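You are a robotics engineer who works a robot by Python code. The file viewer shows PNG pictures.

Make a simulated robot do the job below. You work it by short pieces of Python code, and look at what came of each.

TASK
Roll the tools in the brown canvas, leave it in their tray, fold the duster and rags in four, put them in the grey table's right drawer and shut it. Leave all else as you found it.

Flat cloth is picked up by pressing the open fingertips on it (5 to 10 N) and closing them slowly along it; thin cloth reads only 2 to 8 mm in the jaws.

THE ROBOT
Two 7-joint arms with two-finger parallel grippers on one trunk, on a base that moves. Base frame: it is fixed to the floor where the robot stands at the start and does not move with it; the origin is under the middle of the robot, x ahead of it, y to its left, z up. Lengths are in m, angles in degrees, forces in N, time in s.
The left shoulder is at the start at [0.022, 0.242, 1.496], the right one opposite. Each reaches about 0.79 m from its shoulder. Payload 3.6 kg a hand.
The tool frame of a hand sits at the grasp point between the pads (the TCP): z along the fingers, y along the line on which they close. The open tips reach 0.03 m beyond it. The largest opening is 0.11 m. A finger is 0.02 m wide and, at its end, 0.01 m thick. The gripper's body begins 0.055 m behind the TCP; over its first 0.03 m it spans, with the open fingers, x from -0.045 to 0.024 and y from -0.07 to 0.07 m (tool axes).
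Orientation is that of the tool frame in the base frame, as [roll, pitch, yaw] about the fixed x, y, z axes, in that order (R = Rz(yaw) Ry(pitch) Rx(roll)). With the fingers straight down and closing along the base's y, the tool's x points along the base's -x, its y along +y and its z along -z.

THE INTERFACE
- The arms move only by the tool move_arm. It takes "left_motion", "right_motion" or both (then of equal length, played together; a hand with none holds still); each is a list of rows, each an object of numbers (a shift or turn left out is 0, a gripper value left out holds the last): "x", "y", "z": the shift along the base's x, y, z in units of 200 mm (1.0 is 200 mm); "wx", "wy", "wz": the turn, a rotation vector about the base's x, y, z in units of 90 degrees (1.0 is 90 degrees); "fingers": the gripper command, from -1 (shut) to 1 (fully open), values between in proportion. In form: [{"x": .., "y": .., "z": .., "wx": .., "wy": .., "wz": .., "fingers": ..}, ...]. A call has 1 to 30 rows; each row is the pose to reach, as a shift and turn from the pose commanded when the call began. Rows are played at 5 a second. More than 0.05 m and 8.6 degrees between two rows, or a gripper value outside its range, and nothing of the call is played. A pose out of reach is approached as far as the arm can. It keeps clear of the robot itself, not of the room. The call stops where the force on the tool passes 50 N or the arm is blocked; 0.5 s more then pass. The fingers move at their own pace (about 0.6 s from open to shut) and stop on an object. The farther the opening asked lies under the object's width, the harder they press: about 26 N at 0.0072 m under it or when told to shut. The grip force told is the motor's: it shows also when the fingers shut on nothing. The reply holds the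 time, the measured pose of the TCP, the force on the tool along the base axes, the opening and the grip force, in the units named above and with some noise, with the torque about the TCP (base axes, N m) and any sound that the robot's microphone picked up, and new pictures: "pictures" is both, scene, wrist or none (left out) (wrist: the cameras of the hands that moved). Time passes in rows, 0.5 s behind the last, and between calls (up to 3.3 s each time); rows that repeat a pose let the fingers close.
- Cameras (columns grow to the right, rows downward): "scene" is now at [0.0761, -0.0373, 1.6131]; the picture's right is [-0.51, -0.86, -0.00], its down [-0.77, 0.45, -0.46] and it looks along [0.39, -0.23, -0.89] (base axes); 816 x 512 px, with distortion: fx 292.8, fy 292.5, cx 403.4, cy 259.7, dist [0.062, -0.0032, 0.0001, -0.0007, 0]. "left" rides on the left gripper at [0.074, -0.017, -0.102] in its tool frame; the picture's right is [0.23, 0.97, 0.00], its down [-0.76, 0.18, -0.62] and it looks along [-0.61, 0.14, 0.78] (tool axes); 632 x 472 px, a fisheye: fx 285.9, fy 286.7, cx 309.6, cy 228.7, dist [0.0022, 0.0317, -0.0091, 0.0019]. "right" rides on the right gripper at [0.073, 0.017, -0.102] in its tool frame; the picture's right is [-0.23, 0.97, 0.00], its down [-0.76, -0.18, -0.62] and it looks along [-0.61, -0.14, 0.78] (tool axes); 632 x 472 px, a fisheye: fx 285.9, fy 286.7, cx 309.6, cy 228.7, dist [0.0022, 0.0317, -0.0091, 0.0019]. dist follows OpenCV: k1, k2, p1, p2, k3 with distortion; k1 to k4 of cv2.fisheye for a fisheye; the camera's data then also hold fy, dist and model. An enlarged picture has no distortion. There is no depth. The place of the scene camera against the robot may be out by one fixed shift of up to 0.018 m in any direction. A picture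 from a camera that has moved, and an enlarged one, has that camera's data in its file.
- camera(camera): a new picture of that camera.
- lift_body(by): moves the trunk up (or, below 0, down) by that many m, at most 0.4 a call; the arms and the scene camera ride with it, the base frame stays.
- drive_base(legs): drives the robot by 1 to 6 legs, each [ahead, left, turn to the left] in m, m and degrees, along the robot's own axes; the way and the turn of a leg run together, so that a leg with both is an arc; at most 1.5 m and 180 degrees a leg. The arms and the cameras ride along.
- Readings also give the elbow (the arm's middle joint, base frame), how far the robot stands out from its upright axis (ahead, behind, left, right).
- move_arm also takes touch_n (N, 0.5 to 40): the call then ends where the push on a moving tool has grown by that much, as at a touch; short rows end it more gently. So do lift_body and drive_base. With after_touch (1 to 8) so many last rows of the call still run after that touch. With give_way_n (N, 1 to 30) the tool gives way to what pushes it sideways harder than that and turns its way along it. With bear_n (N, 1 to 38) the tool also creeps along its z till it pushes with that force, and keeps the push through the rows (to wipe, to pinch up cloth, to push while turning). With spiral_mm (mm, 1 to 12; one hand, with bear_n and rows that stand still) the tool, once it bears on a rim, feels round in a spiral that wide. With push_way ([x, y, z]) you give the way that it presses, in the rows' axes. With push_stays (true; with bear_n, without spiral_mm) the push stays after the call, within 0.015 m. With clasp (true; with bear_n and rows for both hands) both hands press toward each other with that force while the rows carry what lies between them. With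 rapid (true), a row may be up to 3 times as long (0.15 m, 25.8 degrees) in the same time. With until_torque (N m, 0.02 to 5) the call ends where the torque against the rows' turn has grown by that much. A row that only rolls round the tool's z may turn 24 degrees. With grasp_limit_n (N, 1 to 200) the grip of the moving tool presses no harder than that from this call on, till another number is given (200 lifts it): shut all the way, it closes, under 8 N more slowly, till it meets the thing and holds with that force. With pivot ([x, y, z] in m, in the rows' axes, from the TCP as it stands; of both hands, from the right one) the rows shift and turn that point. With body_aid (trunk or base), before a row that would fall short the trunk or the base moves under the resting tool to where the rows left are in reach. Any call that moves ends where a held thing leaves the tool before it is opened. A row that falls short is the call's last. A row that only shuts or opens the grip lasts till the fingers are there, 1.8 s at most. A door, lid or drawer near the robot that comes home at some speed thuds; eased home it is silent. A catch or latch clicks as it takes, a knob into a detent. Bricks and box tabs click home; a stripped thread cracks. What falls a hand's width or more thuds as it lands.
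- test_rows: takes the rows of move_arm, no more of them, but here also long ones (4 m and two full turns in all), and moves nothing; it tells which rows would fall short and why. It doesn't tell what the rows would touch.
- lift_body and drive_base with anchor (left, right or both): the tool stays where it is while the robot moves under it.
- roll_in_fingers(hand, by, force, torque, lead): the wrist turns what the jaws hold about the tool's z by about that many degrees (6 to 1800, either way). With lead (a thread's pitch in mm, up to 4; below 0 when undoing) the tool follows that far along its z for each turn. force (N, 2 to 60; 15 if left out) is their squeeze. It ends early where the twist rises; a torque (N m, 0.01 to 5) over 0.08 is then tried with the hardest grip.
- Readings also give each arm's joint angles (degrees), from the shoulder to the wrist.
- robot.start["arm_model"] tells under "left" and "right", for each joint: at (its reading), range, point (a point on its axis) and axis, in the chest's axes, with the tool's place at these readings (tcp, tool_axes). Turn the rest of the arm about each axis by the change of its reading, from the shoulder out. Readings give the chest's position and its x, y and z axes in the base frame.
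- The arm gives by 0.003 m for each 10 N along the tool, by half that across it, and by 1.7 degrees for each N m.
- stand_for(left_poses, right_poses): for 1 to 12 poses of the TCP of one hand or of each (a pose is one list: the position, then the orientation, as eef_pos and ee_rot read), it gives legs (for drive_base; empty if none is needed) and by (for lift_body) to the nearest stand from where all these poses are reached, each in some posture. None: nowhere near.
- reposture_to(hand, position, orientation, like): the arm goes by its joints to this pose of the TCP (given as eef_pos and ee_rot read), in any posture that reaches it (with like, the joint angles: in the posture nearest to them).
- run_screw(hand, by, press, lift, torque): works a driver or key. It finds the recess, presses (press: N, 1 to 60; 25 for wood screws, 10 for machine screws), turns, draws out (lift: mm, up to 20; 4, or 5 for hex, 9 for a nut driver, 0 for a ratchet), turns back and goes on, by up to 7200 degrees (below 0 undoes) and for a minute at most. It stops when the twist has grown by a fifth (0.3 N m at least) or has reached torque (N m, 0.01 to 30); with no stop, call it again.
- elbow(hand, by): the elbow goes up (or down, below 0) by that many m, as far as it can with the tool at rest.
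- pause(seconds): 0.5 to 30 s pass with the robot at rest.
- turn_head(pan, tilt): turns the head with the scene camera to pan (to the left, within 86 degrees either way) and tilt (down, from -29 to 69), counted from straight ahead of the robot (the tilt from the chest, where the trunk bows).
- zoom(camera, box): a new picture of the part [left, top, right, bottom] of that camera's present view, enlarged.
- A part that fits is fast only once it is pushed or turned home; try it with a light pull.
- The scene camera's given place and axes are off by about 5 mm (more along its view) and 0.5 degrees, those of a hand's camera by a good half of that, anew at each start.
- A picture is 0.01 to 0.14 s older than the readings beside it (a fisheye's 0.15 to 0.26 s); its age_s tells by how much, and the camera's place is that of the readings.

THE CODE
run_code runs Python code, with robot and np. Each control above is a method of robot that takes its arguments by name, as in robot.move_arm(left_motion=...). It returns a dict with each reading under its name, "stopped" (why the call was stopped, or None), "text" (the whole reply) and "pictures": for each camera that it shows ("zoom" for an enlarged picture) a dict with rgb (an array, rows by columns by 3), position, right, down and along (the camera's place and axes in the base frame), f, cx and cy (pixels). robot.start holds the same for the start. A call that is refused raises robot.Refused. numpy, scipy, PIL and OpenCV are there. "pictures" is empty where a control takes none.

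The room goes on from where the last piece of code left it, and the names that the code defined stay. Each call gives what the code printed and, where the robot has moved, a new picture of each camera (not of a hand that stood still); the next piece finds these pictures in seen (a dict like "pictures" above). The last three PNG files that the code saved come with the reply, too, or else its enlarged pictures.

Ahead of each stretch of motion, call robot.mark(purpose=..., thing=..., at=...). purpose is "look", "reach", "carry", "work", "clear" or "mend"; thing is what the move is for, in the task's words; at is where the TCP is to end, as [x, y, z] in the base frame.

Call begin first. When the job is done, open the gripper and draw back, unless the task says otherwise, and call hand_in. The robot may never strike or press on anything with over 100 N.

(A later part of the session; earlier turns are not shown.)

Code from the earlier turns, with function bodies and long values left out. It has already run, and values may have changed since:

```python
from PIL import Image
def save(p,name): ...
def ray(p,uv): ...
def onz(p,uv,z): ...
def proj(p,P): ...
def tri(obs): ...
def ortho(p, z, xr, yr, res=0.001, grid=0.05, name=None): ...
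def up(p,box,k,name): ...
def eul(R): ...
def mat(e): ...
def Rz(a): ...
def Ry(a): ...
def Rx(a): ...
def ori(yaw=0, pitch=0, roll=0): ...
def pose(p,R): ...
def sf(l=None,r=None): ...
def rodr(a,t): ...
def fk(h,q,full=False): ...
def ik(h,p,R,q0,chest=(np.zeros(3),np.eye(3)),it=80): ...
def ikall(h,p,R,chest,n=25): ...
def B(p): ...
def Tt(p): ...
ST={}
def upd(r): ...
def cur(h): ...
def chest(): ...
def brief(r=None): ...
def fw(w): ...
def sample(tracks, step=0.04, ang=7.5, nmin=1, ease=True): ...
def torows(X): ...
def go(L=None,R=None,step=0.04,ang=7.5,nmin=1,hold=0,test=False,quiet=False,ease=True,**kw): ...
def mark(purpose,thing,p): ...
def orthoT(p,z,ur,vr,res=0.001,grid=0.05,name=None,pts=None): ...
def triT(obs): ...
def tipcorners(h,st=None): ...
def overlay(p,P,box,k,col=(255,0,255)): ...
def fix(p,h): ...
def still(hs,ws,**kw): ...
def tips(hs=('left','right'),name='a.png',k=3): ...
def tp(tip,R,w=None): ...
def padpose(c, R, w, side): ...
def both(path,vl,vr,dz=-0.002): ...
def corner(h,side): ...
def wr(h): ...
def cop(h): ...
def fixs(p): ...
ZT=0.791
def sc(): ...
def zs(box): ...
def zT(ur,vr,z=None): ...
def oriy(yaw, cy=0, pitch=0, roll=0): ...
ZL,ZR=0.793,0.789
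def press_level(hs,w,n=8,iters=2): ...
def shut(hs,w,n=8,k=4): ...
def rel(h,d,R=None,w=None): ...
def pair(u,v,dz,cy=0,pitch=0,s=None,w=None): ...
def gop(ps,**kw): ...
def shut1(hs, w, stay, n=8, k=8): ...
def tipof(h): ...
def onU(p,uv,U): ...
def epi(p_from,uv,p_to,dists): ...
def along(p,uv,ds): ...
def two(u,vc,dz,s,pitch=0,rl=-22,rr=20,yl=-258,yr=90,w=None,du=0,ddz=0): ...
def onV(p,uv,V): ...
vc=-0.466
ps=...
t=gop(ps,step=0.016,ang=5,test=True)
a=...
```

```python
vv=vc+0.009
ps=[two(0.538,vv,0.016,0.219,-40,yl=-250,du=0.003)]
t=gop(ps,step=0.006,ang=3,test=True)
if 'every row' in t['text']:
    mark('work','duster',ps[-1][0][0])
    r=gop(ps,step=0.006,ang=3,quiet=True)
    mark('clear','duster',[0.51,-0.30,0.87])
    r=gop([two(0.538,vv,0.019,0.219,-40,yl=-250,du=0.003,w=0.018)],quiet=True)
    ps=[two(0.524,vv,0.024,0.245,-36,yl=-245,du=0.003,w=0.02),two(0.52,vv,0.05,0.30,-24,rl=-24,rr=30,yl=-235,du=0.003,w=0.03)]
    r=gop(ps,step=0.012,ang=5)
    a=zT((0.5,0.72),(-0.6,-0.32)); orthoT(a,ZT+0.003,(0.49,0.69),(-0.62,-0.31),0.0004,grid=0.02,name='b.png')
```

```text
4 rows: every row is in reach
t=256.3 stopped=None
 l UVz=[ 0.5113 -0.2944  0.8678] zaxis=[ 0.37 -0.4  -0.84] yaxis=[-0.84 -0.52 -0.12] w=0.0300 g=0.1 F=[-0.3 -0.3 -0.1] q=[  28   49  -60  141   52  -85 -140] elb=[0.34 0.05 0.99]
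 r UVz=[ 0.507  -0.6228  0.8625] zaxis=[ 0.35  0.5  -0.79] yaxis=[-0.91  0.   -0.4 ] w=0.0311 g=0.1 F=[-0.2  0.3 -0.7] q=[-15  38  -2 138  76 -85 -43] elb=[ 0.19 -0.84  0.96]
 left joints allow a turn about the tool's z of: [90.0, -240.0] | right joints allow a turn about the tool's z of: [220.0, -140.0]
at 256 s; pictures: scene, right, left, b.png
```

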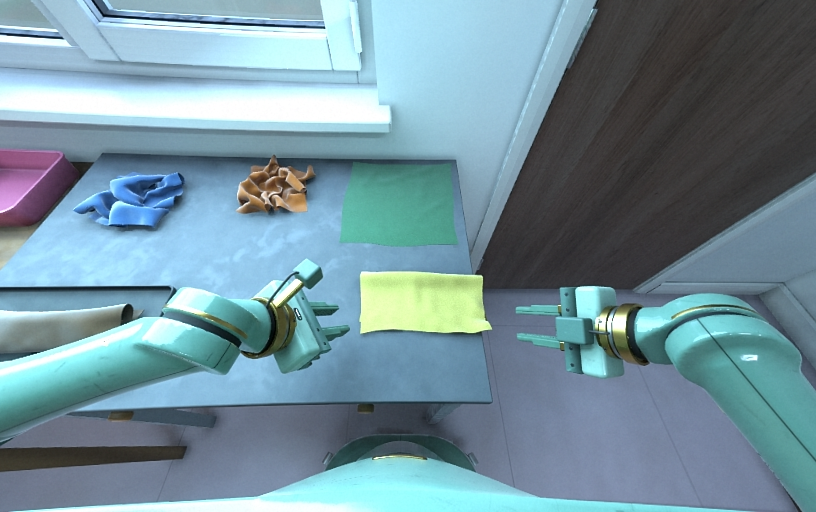

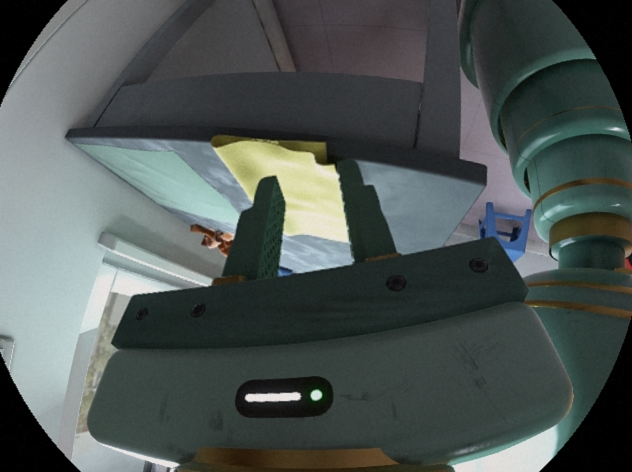

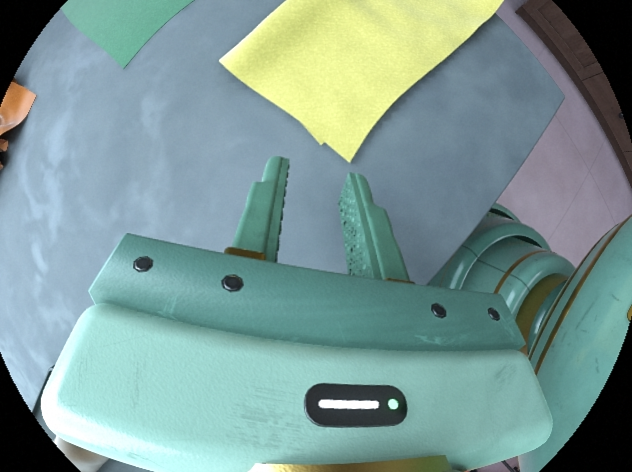

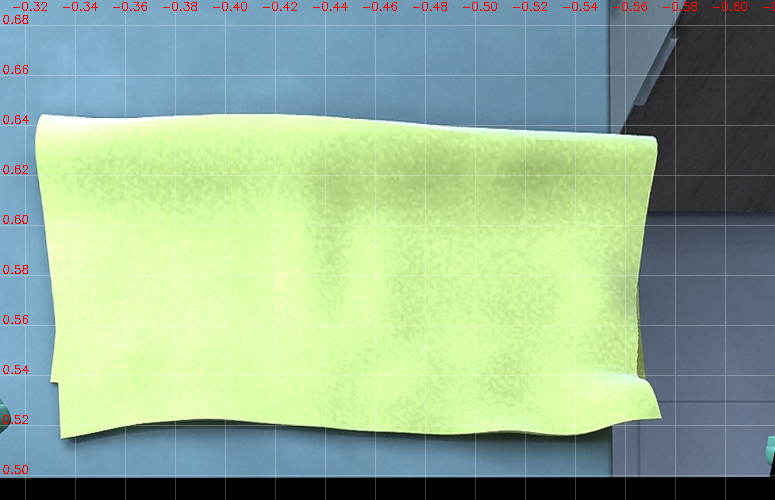

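```python
RE=ori(0,0,80)
Lw=[tp([0.54,-0.26,0.865],ori(-180,-10,-20),0.035),tp([0.56,-0.16,0.88],ori(-110,0,-5),0.04)]
Rw=[tp([0.55,-0.615,0.82],ori(45,-10,58),0.034),tp([0.578,-0.585,0.789],RE,0.034)]
t=go(L=Lw,R=Rw,step=0.03,test=True)
if 'every row' in t['text']:
    mark('reach','duster',Rw[-1][0])
    r=go(L=Lw,R=Rw,step=0.03)
    b=fix(robot.zoom(camera='right',box=[220,60,420,260])['pictures']['zoom'],'right')
    a=zs([450,260,560,340])
```

```text
20 rows: every row is in reach
t=260.8 stopped=None
 l UVz=[ 0.5607 -0.1575  0.9104] zaxis=[ 0.   -0.08 -1.  ] yaxis=[ 0.94 -0.34  0.03] w=0.0389 g=0.1 F=[-0.3  0.2  0.2] q=[  51   60  -55  127  108 -113  -14] elb=[0.39 0.09 1.08]
 r UVz=[ 0.5785 -0.6137  0.7941] zaxis=[-0.    0.98 -0.17] yaxis=[-0.    0.17  0.98] w=0.0340 g=0.0 F=[ 0.6  0.6 -2. ] q=[ 16  37 -25  74 150 -92  10] elb=[ 0.31 -0.83  0.94]
 left joints allow a turn about the tool's z of: [180.0, -190.0] | right joints allow a turn about the tool's z of: [170.0, -230.0]
at 261 s; pictures: scene, right, left, 321_zoom.png, 322_zoom.png
```

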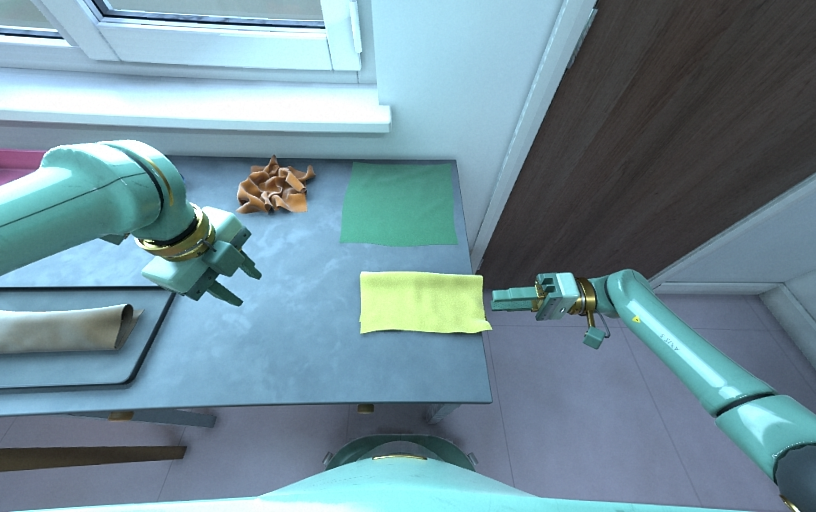

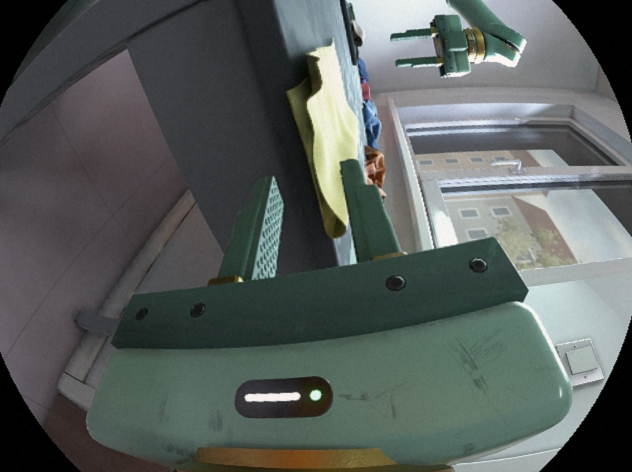

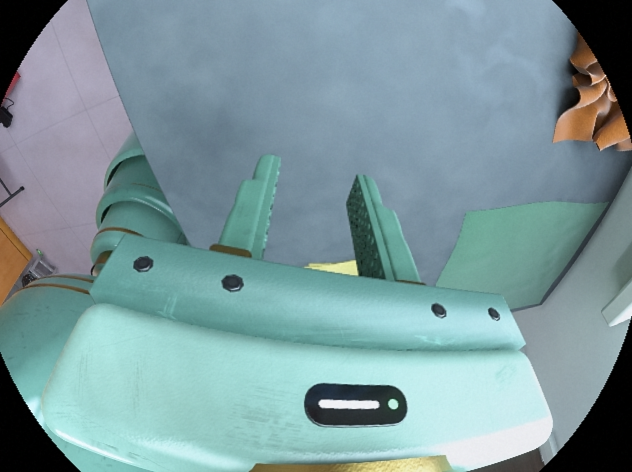

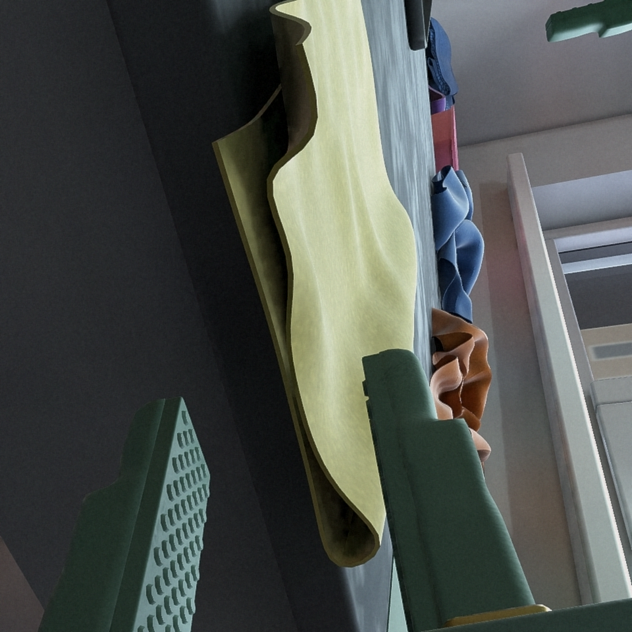

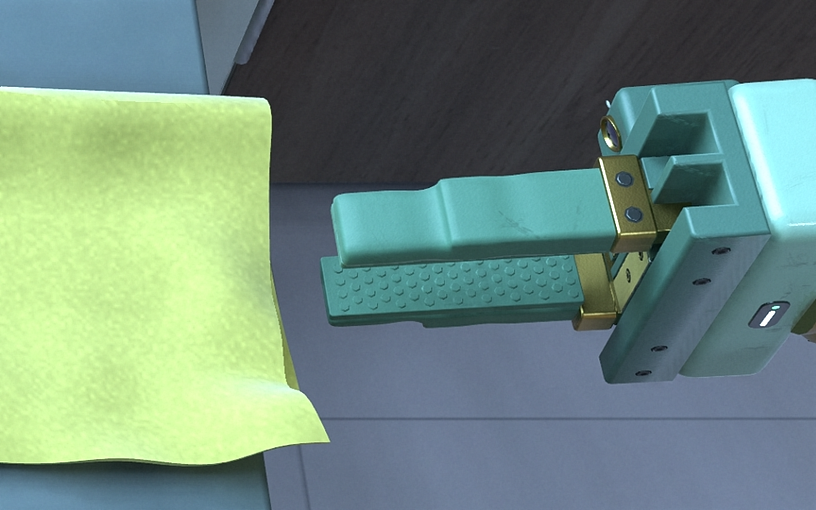

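```python
Rw=[tp([0.578,-0.5575,0.7925],RE,0.026)]
mark('reach','duster',Rw[-1][0])
r=go(R=Rw,step=0.008,touch_n=4)
r=still(['right'],[0.0]); brief(r)
b=robot.zoom(camera='right',box=[220,60,420,260])['pictures']['zoom']
```

```text
t=262.3 stopped=None
 l UVz=[ 0.5604 -0.1574  0.9099] zaxis=[ 0.   -0.08 -1.  ] yaxis=[ 0.94 -0.34  0.03] w=0.0389 g=0.1 F=[-0.   0.2  0.2] q=[  51   60  -55  127  107 -113  -14] elb=[0.39 0.09 1.08]
 r UVz=[ 0.5777 -0.5873  0.7981] zaxis=[-0.    0.98 -0.18] yaxis=[-0.    0.18  0.98] w=0.0274 g=0.1 F=[ 0.8  0.5 -2. ] q=[ 15  35 -26  78 147 -88  11] elb=[ 0.31 -0.82  0.94]
 right joints allow a turn about the tool's z of: [170.0, -230.0]
t=262.9 stopped=None
 l UVz=[ 0.5604 -0.1574  0.91  ] zaxis=[ 0.   -0.08 -1.  ] yaxis=[ 0.94 -0.34  0.03] w=0.0389 g=0.1 F=[-0.1  0.1  0.1] q=[  51   60  -55  127  107 -113  -14] elb=[0.39 0.09 1.08]
 r UVz=[ 0.5779 -0.5872  0.7977] zaxis=[-0.    0.98 -0.18] yaxis=[-0.    0.18  0.98] w=0.0026 g=26.2 F=[ 0.7  0.5 -2.1] q=[ 15  35 -26  78 147 -88  11] elb=[ 0.31 -0.82  0.94]
 right joints allow a turn about the tool's z of: [170.0, -230.0]
at 263 s; pictures: scene, right, 326_zoom.png
```

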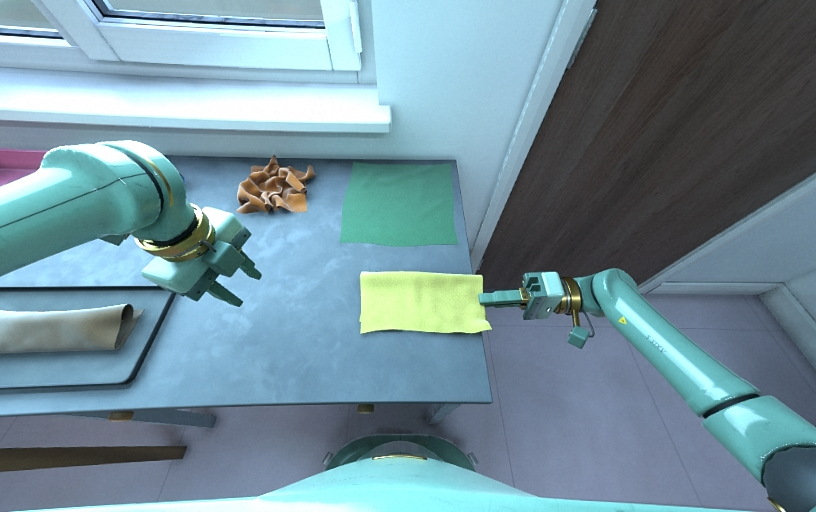

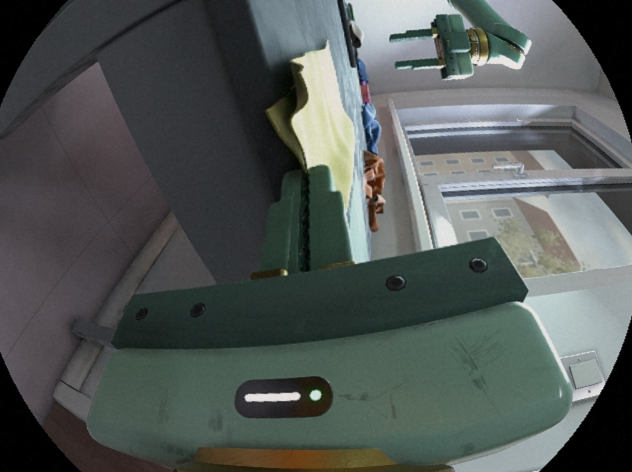

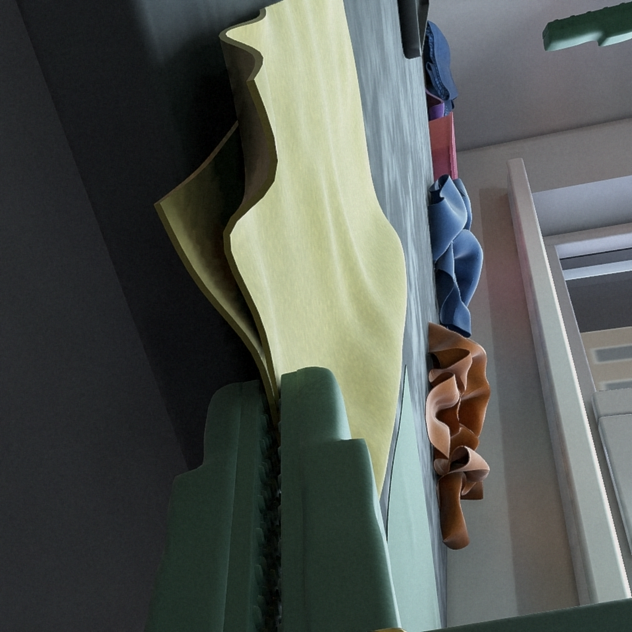

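```python
arc=[(-0.553,0.022,68),(-0.535,0.06,52),(-0.50,0.094,35),(-0.45,0.107,15),(-0.40,0.092,-5),(-0.368,0.06,-18),(-0.350,0.022,-28)]
Rw=[tp([0.578+0.002*i/6,v,ZR+dz],ori(0,0,ro)) for i,(v,dz,ro) in enumerate(arc)]
t=go(R=Rw,step=0.018,ang=6,test=True)
if 'every row' in t['text']:
    mark('work','duster',Rw[-2][0])
    r=go(R=Rw[:-1],step=0.018,ang=6)
    a=zT((0.5,0.68),(-0.5,-0.3))
```

```text
22 rows: every row is in reach
t=267.3 stopped=None
 l UVz=[ 0.5604 -0.1574  0.9099] zaxis=[ 0.   -0.08 -1.  ] yaxis=[ 0.94 -0.34  0.03] w=0.0389 g=0.1 F=[-0.1 -0.1  0. ] q=[  51   60  -55  126  107 -113  -14] elb=[0.39 0.09 1.08]
 r UVz=[ 0.5794 -0.3589  0.8777] zaxis=[ 0.01 -0.3  -0.95] yaxis=[ 0.    0.95 -0.3 ] w=0.0026 g=25.8 F=[-0.1 -0.3  0.3] q=[  78   -6  -93   80  117 -130  135] elb=[ 0.54 -0.59  1.09]
 right joints allow a turn about the tool's z of: [60.0, -320.0]
at 267 s; pictures: scene, right, 331_zoom.png
```

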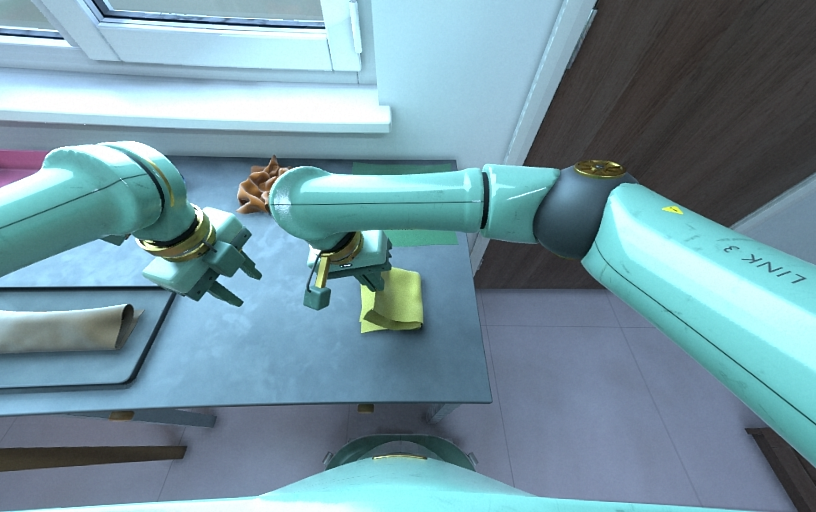

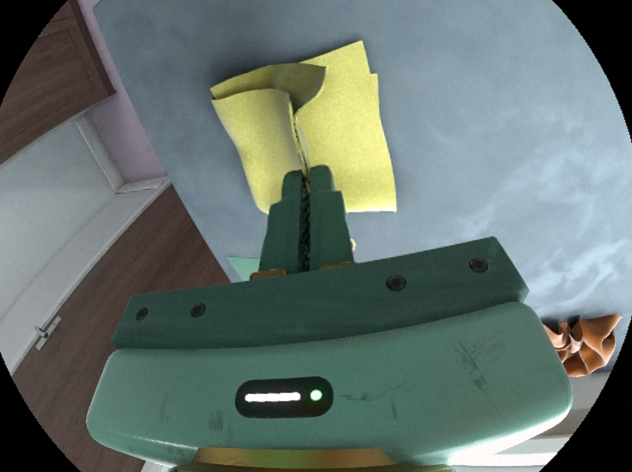

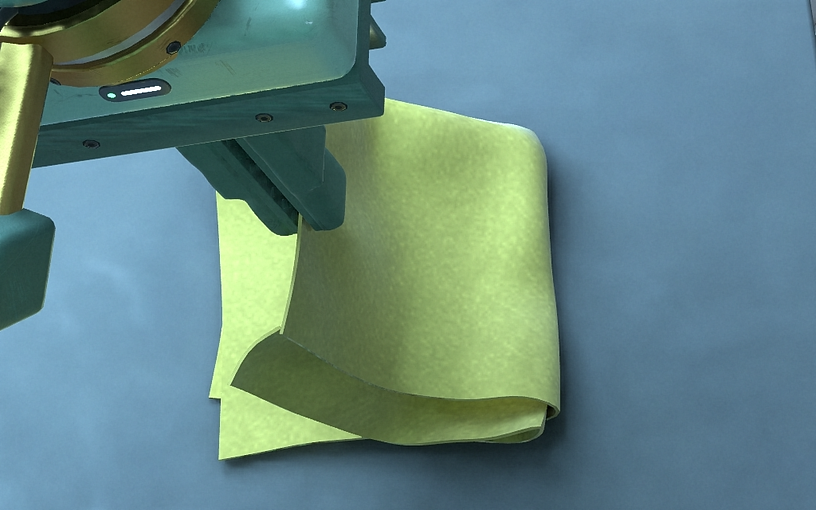

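```python
Rw=[tp([0.579,-0.356,ZR+0.038],ori(0,0,-25)),tp([0.579,-0.343,ZR+0.018],ori(0,0,-31))]
t=go(R=Rw,step=0.012,ang=5,test=True)
if 'every row' in t['text']:
    mark('work','duster',Rw[-1][0])
    r=go(R=Rw,step=0.012,ang=5,quiet=True)
    mark('clear','duster',[0.59,-0.31,0.88])
    r=go(R=[tp([0.579,-0.343,ZR+0.021],ori(0,0,-31),0.016)],quiet=True)
    r=go(R=[tp([0.579,-0.33,ZR+0.033],ori(0,0,-28),0.02),tp([0.59,-0.325,ZR+0.06],ori(0,0,-15),0.03)],step=0.012,ang=5)
    a=zT((0.5,0.68),(-0.5,-0.3))
```

```text
6 rows: right hand would fall short: row 6 (row 6: joint 2 at its end (1 is at the shoulder); short by 0.008 m and 2.0 degrees; the last pose is in reach with the trunk moved by -0.05 m; with body_aid the robot looks for a place from which the rows are in reach)
at 267 s; pictures: scene
```

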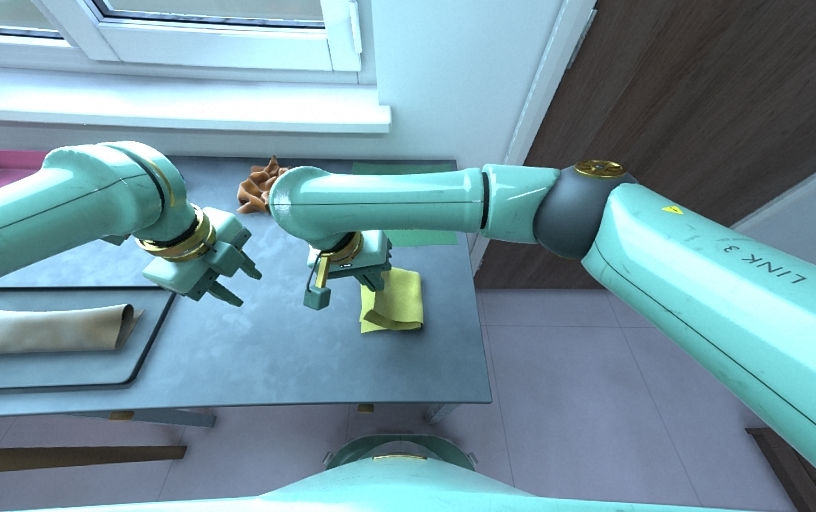

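```python
Rw=[tp([0.579,-0.356,ZR+0.038],ori(0,0,-20)),tp([0.579,-0.342,ZR+0.018],ori(0,0,-22))]
t=go(R=Rw,step=0.012,ang=5,test=True)
if 'every row' in t['text']:
    mark('work','duster',Rw[-1][0])
    r=go(R=Rw,step=0.012,ang=5)
    mark('clear','duster',[0.59,-0.31,0.88])
    r=go(R=[tp([0.579,-0.342,ZR+0.020],ori(0,0,-22),0.016)],quiet=True)
    r=go(R=[tp([0.579,-0.333,ZR+0.033],ori(0,0,-18),0.02),tp([0.59,-0.333,ZR+0.06],ori(5,0,-8),0.03)],step=0.012,ang=5)
    a=zT((0.5,0.68),(-0.5,-0.3))
```

```text
6 rows: every row is in reach
t=268.8 stopped=None
 l UVz=[ 0.5606 -0.1571  0.9099] zaxis=[ 0.   -0.08 -1.  ] yaxis=[ 0.94 -0.34  0.03] w=0.0389 g=0.1 F=[-0.1  0.1  0.2] q=[  51   60  -55  126  107 -113  -14] elb=[0.39 0.09 1.08]
 r UVz=[ 0.5786 -0.3301  0.8345] zaxis=[-0.   -0.38 -0.93] yaxis=[-0.    0.93 -0.38] w=0.0026 g=26.7 F=[-0.1 -0.6  0.2] q=[  72  -16  -96   63  111 -129  129] elb=[ 0.51 -0.54  1.07]
 right joints allow a turn about the tool's z of: [50.0, -310.0]
t=271.4 stopped=None
 l UVz=[ 0.5605 -0.1572  0.9099] zaxis=[ 0.   -0.08 -1.  ] yaxis=[ 0.94 -0.34  0.03] w=0.0389 g=0.0 F=[-0.2 -0.   0.2] q=[  51   60  -55  127  108 -113  -14] elb=[0.39 0.09 1.08]
 r UVz=[ 0.59   -0.3291  0.8785] zaxis=[ 0.   -0.14 -0.99] yaxis=[-0.09  0.99 -0.14] w=0.0307 g=0.0 F=[-0.2 -0.3  0. ] q=[  73   -6  -86   79  107 -124  122] elb=[ 0.53 -0.59  1.07]
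 right joints allow a turn about the tool's z of: [50.0, -300.0]
at 271 s; pictures: scene, right, 340_zoom.png
```

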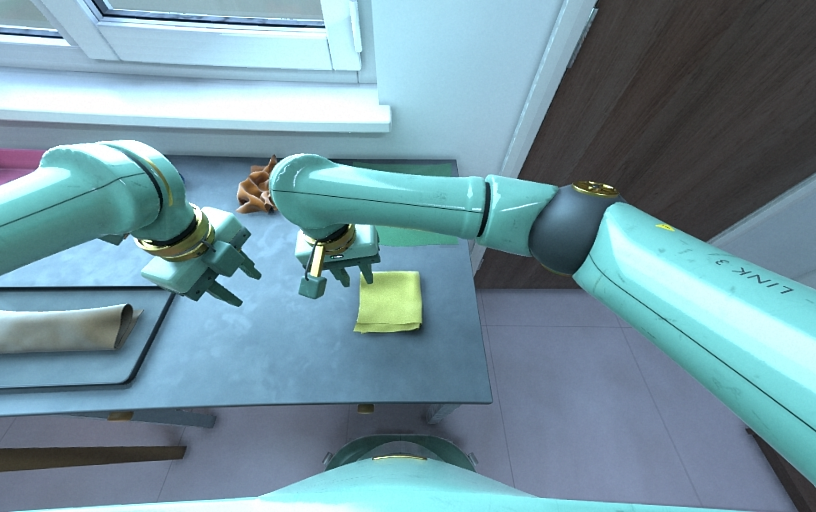

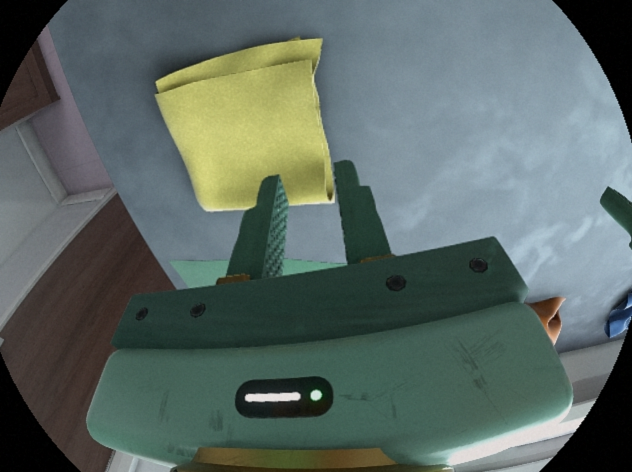

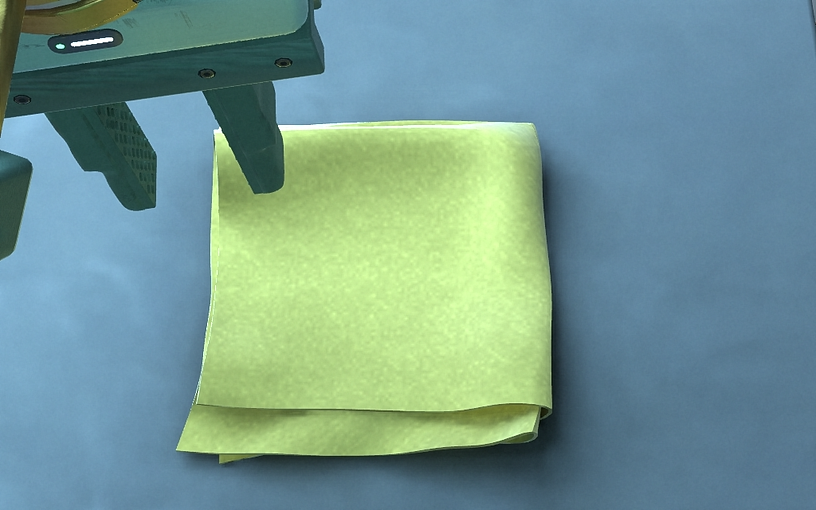

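```python
Lw=[tp([0.57,-0.20,0.875],ori(-100,0,-2),0.05),tp([0.588,-0.32,0.845],ori(-90,0,0),0.05),tp([0.592,-0.355,ZL+0.018],ori(-90,0,0),0.05)]
Rw=[tp([0.63,-0.42,0.865],ori(40,0,0),0.03),tp([0.69,-0.53,0.86],ori(78,0,0),0.03),tp([0.715,-0.55,0.85],ori(90,0,0),0.03)]
t=go(L=Lw,R=Rw,step=0.03,test=True)
if 'every row' in t['text']:
    mark('reach','duster',Lw[-1][0])
    r=go(L=Lw,R=Rw,step=0.03,quiet=True)
    r=go(L=[tp([0.592,-0.355,ZL-0.002],ori(-90,0,0),0.05)],step=0.003,touch_n=2.5); print(tipof('left'))
    tips(('left',))
```

```text
13 rows: every row is in reach
t=276.6 stopped=stopped in row 8 (left hand): the force on the tool changed by as much as was asked; the commanded pose now lies on the row's line, as far along as the tool got
 l UVz=[ 0.592  -0.3551  0.8271] zaxis=[ 0.01  0.   -1.  ] yaxis=[ 1.   -0.    0.01] w=0.0500 g=0.0 F=[-0.2  0.2  1.9] q=[  58   20  -75  101   93 -118   24] elb=[ 0.49 -0.09  1.01]
 r UVz=[ 0.7147 -0.5503  0.8795] zaxis=[-0.01  0.   -1.  ] yaxis=[-1.    0.    0.01] w=0.0307 g=0.1 F=[-0.1 -0.   0.1] q=[  62   22  -58   83   99 -125    2] elb=[ 0.51 -0.75  1.03]
 left joints allow a turn about the tool's z of: [190.0, -150.0] | stopped in row 8 (left hand): the force on the tool changed by as much as was asked; the commanded pose now lies on the row's line, as far along as the tool got
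[ 0.5921 -0.355   0.7971]
at 277 s; pictures: scene, right, left, a.png
```

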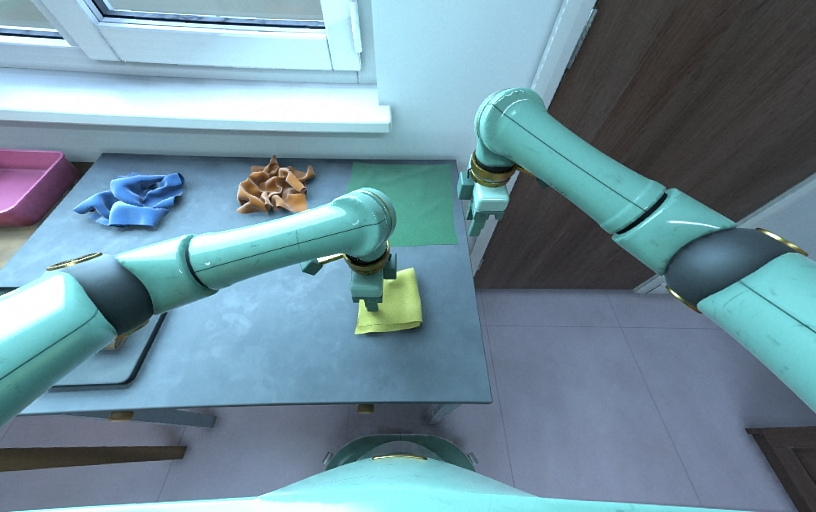

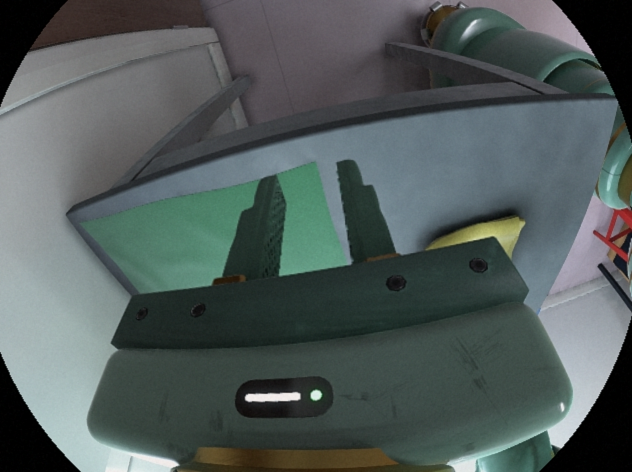

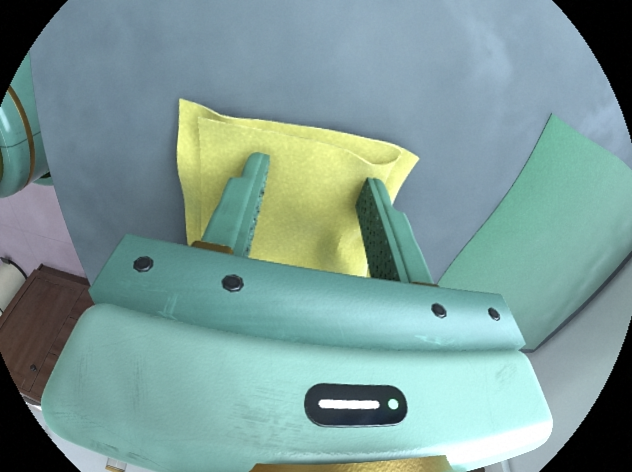

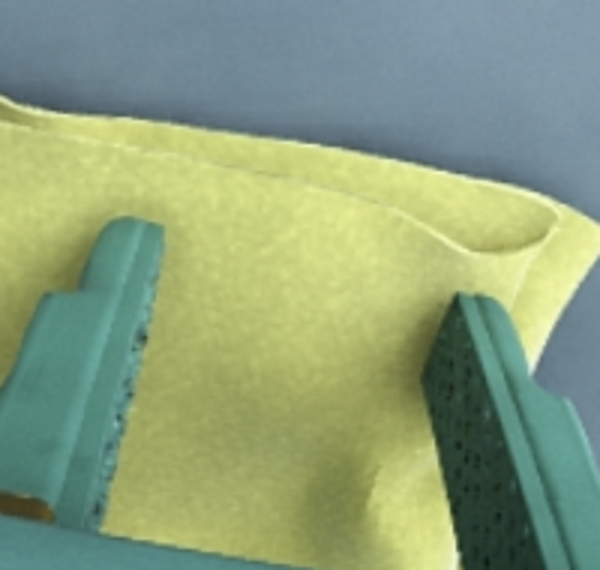

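```python
mark('carry','duster',[0.447,-0.045,0.825])
z0=tipof('left')[2]
r=go(L=[tp([0.592,-0.355,z0-0.001],ori(-90,0,0)),tp([0.58,-0.32,z0-0.001],ori(-90,0,0))],step=0.008,nmin=7,bear_n=4); print(tipof('left'))
a=zT((0.48,0.68),(-0.48,-0.26)); tips(('left',),'b.png'); save(a,'a.png')
```

```text
t=278.5 stopped=None
 l UVz=[ 0.5808 -0.3199  0.8266] zaxis=[-0.   -0.01 -1.  ] yaxis=[ 1. -0. -0.] w=0.0500 g=0.1 F=[ 0.3 -1.   3.4] q=[  56   27  -74  107   93 -116   22] elb=[ 0.47 -0.05  1.01]
 r UVz=[ 0.7148 -0.5504  0.8795] zaxis=[-0.01  0.   -1.  ] yaxis=[-1.    0.    0.01] w=0.0307 g=0.1 F=[-0.1 -0.2 -0.1] q=[  62   22  -58   83   99 -125    2] elb=[ 0.51 -0.75  1.03]
 left joints allow a turn about the tool's z of: [190.0, -150.0]
[ 0.5807 -0.3201  0.7966]
at 279 s; pictures: scene, left, b.png, a.png
```

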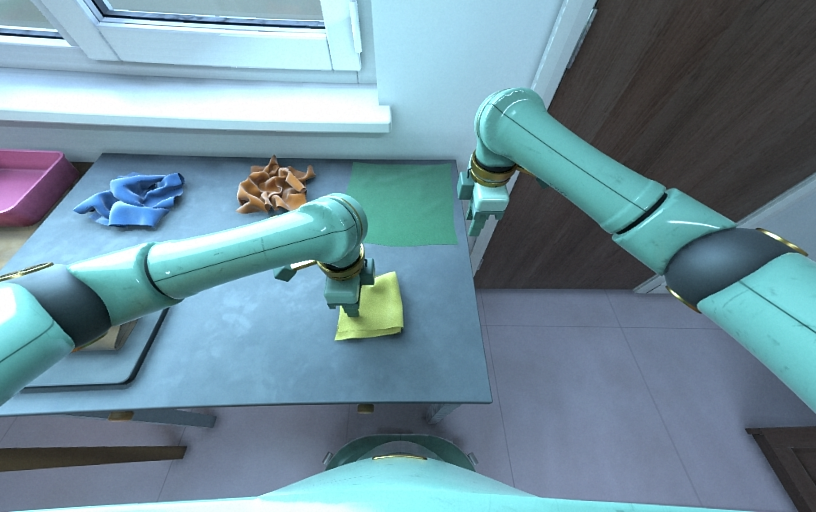

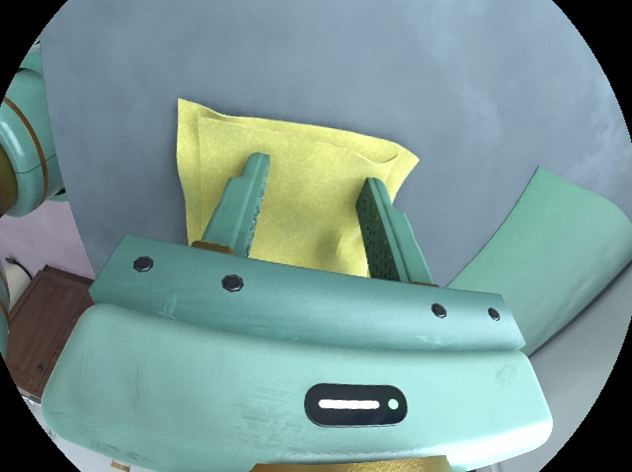

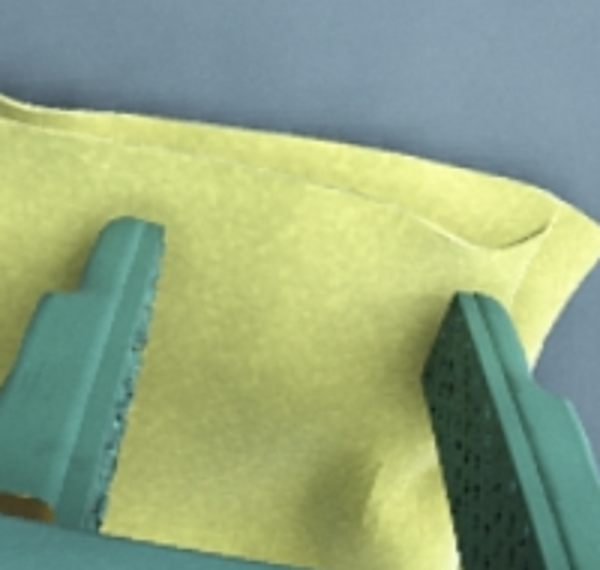

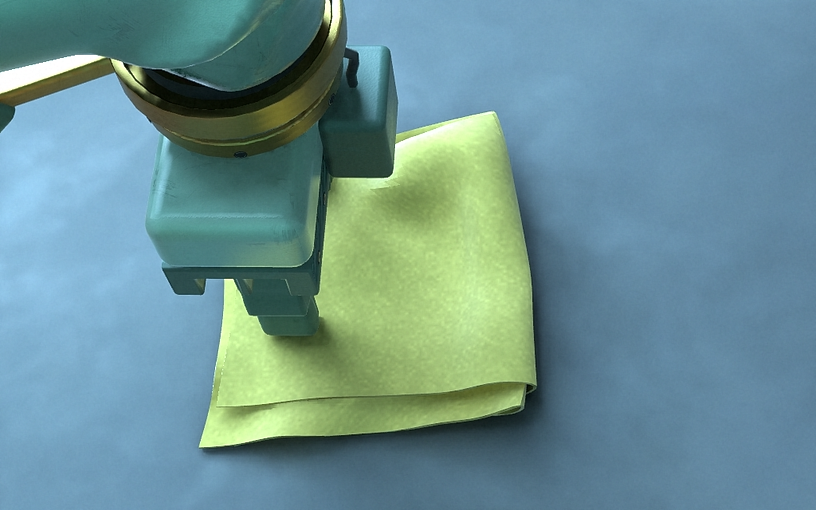

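```python
z0=tipof('left')[2]
Lw=[tp([0.53,-0.18,z0],ori(-90,0,0)),tp([0.475,-0.075,z0],ori(-90,0,0)),tp([0.449,-0.047,z0],ori(-90,0,0))]
t=go(L=Lw,step=0.02,test=True)
if 'every row' in t['text']:
    mark('carry','duster',Lw[-1][0])
    r=go(L=Lw,step=0.02,bear_n=3.5); print(tipof('left'))
```

```text
17 rows: every row is in reach
t=282.4 stopped=None
 l UVz=[ 0.449  -0.0472  0.8259] zaxis=[ 0.  0. -1.] yaxis=[1. 0. 0.] w=0.0500 g=0.0 F=[ 0.6 -0.8  3.5] q=[ 33  87 -67 134  77 -75 -15] elb=[0.28 0.14 1.16]
 r UVz=[ 0.7148 -0.5504  0.8795] zaxis=[-0.01  0.   -1.  ] yaxis=[-1.    0.    0.01] w=0.0307 g=0.0 F=[ 0.  -0.1  0. ] q=[  62   22  -58   83   99 -125    2] elb=[ 0.51 -0.75  1.03]
 left joints allow a turn about the tool's z of: [150.0, -180.0]
[ 0.4491 -0.0472  0.7959]
at 282 s; pictures: scene, left
```

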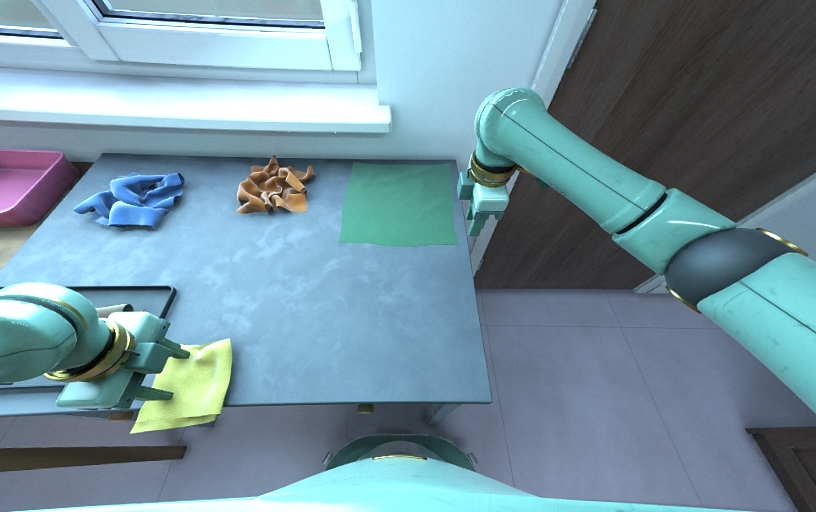

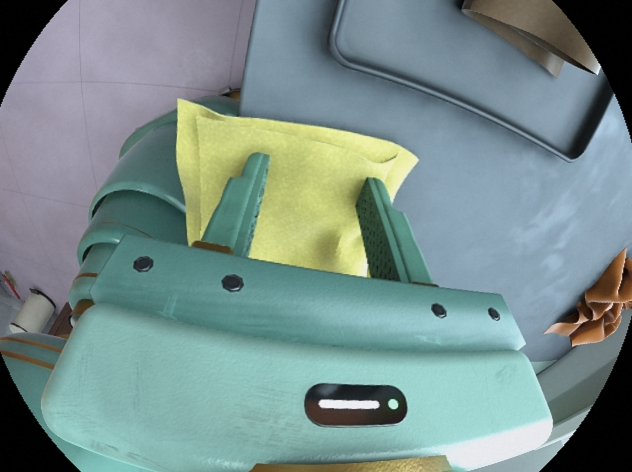

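```python
mark('clear','duster',[0.46,-0.06,0.87])
Lw=[tp([0.452,-0.05,0.835],ori(-90),0.05),tp([0.60,-0.19,0.85],ori(-90),0.03),tp([0.735,-0.293,0.825],ori(-90),0.02),tp([0.745,-0.30,ZL+0.006],ori(-90),0.02)]
Rw=[tp([0.715,-0.55,0.85],ori(90),0.03),tp([0.72,-0.54,0.845],ori(90),0.025),tp([0.738,-0.505,0.82],ori(90),0.02),tp([0.742,-0.50,ZR+0.006],ori(90),0.02)]
t=go(L=Lw,R=Rw,step=0.035,test=True)
if 'every row' in t['text']:
    mark('reach','rags',Lw[-1][0])
    r=go(L=Lw,R=Rw,step=0.035,quiet=True)
    r=still(['left','right'],[0.02]*6,bear_n=4); brief(r)
    if ST['left_ft_force'][2]>2 and ST['right_ft_force'][2]>2:
        mark('work','rags',cur('left')[0]+[-0.135,0,0])
        r=go(L=[rel('left',[-0.135,-0.003,0])],R=[rel('right',[-0.135,-0.003,0])],step=0.016,bear_n=4)
```

```text
14 rows: every row is in reach
t=287.7 stopped=None
 l UVz=[ 0.7441 -0.2997  0.8237] zaxis=[-0.  0. -1.] yaxis=[ 1.   -0.01 -0.  ] w=0.0200 g=0.0 F=[0.5 0.6 3.8] q=[  65   14  -66   64   89 -108  -12] elb=[ 0.52 -0.12  1.04]
 r UVz=[ 0.7419 -0.4993  0.8181] zaxis=[-0. -0. -1.] yaxis=[-1.  0.  0.] w=0.0200 g=0.1 F=[ 0.6 -0.3  6. ] q=[  62    9  -59   62   84 -111  -12] elb=[ 0.51 -0.68  1.02]
 left joints allow a turn about the tool's z of: [160.0, -180.0] | right joints allow a turn about the tool's z of: [210.0, -160.0]
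t=290.1 stopped=None
 l UVz=[ 0.6103 -0.3029  0.8228] zaxis=[-0.  0. -1.] yaxis=[ 1.   -0.01 -0.  ] w=0.0200 g=0.2 F=[0.9 0.1 3.6] q=[  57   28  -72  102   92 -114   15] elb=[ 0.48 -0.05  1.01]
 r UVz=[ 0.6073 -0.5026  0.8189] zaxis=[ 0. -0. -1.] yaxis=[-1.  0. -0.] w=0.0200 g=0.0 F=[1.5 0.  5.8] q=[  51   24  -66  101   90 -121   17] elb=[ 0.46 -0.75  0.99]
 left joints allow a turn about the tool's z of: [180.0, -150.0] | right joints allow a turn about the tool's z of: [150.0, -180.0]
at 290 s; pictures: scene, right, left
```

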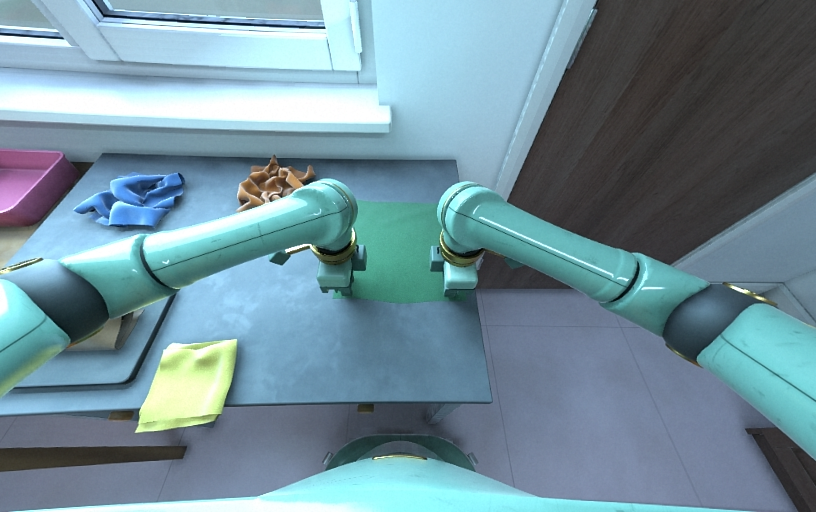

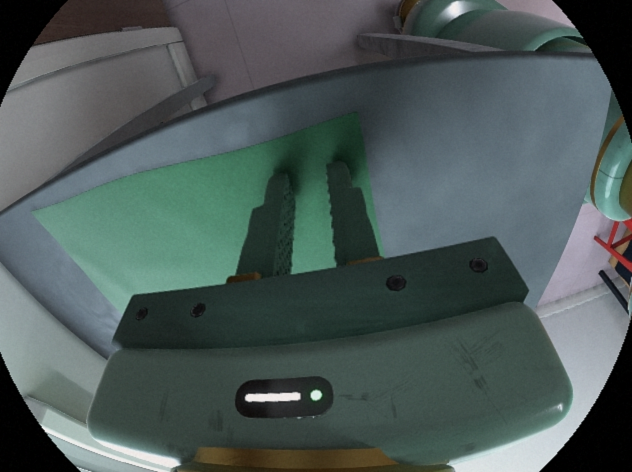

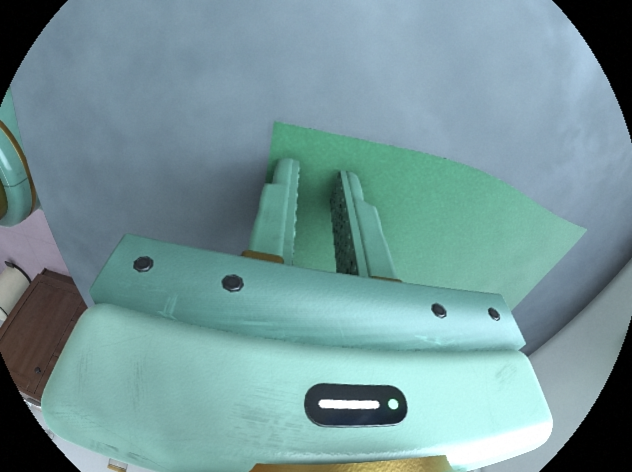

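```python
Lw=[tp([0.613,-0.303,ZL+0.014],ori(-90),0.022),tp([0.67,-0.30,ZL+0.026],ori(-90),0.045),tp([0.715,-0.298,ZL+0.02],ori(-90,-0.2),0.054)]
Rw=[tp([0.61,-0.503,ZR+0.014],ori(90),0.022),tp([0.668,-0.505,ZR+0.026],ori(90),0.045),tp([0.712,-0.508,ZR+0.02],ori(90,-0.2),0.054)]
mark('reach','rags',Lw[-1][0])
r=go(L=Lw,R=Rw,step=0.022)
Image.fromarray(np.hstack([orthoT(wr('left'),ZL,(0.56,0.88),(-0.39,-0.24),0.0005,grid=0.02),orthoT(wr('right'),ZR-0.001,(0.56,0.88),(-0.57,-0.42),0.0005,grid=0.02)])).save('b.png')
```

```text
t=292.0 stopped=None
 l UVz=[ 0.7142 -0.2976  0.8415] zaxis=[-0.    0.01 -1.  ] yaxis=[1. 0. 0.] w=0.0529 g=0.1 F=[-0.2  0.1  0.2] q=[  65   19  -68   77   94 -112   -2] elb=[ 0.51 -0.09  1.04]
 r UVz=[ 0.7116 -0.5076  0.8369] zaxis=[-0.  0. -1.] yaxis=[-1. -0. -0.] w=0.0529 g=0.1 F=[-0.3 -0.1  0.2] q=[  60   16  -61   76   90 -117   -2] elb=[ 0.5  -0.71  1.02]
 left joints allow a turn about the tool's z of: [170.0, -170.0] | right joints allow a turn about the tool's z of: [170.0, -170.0]
at 292 s; pictures: scene, right, left, b.png
```

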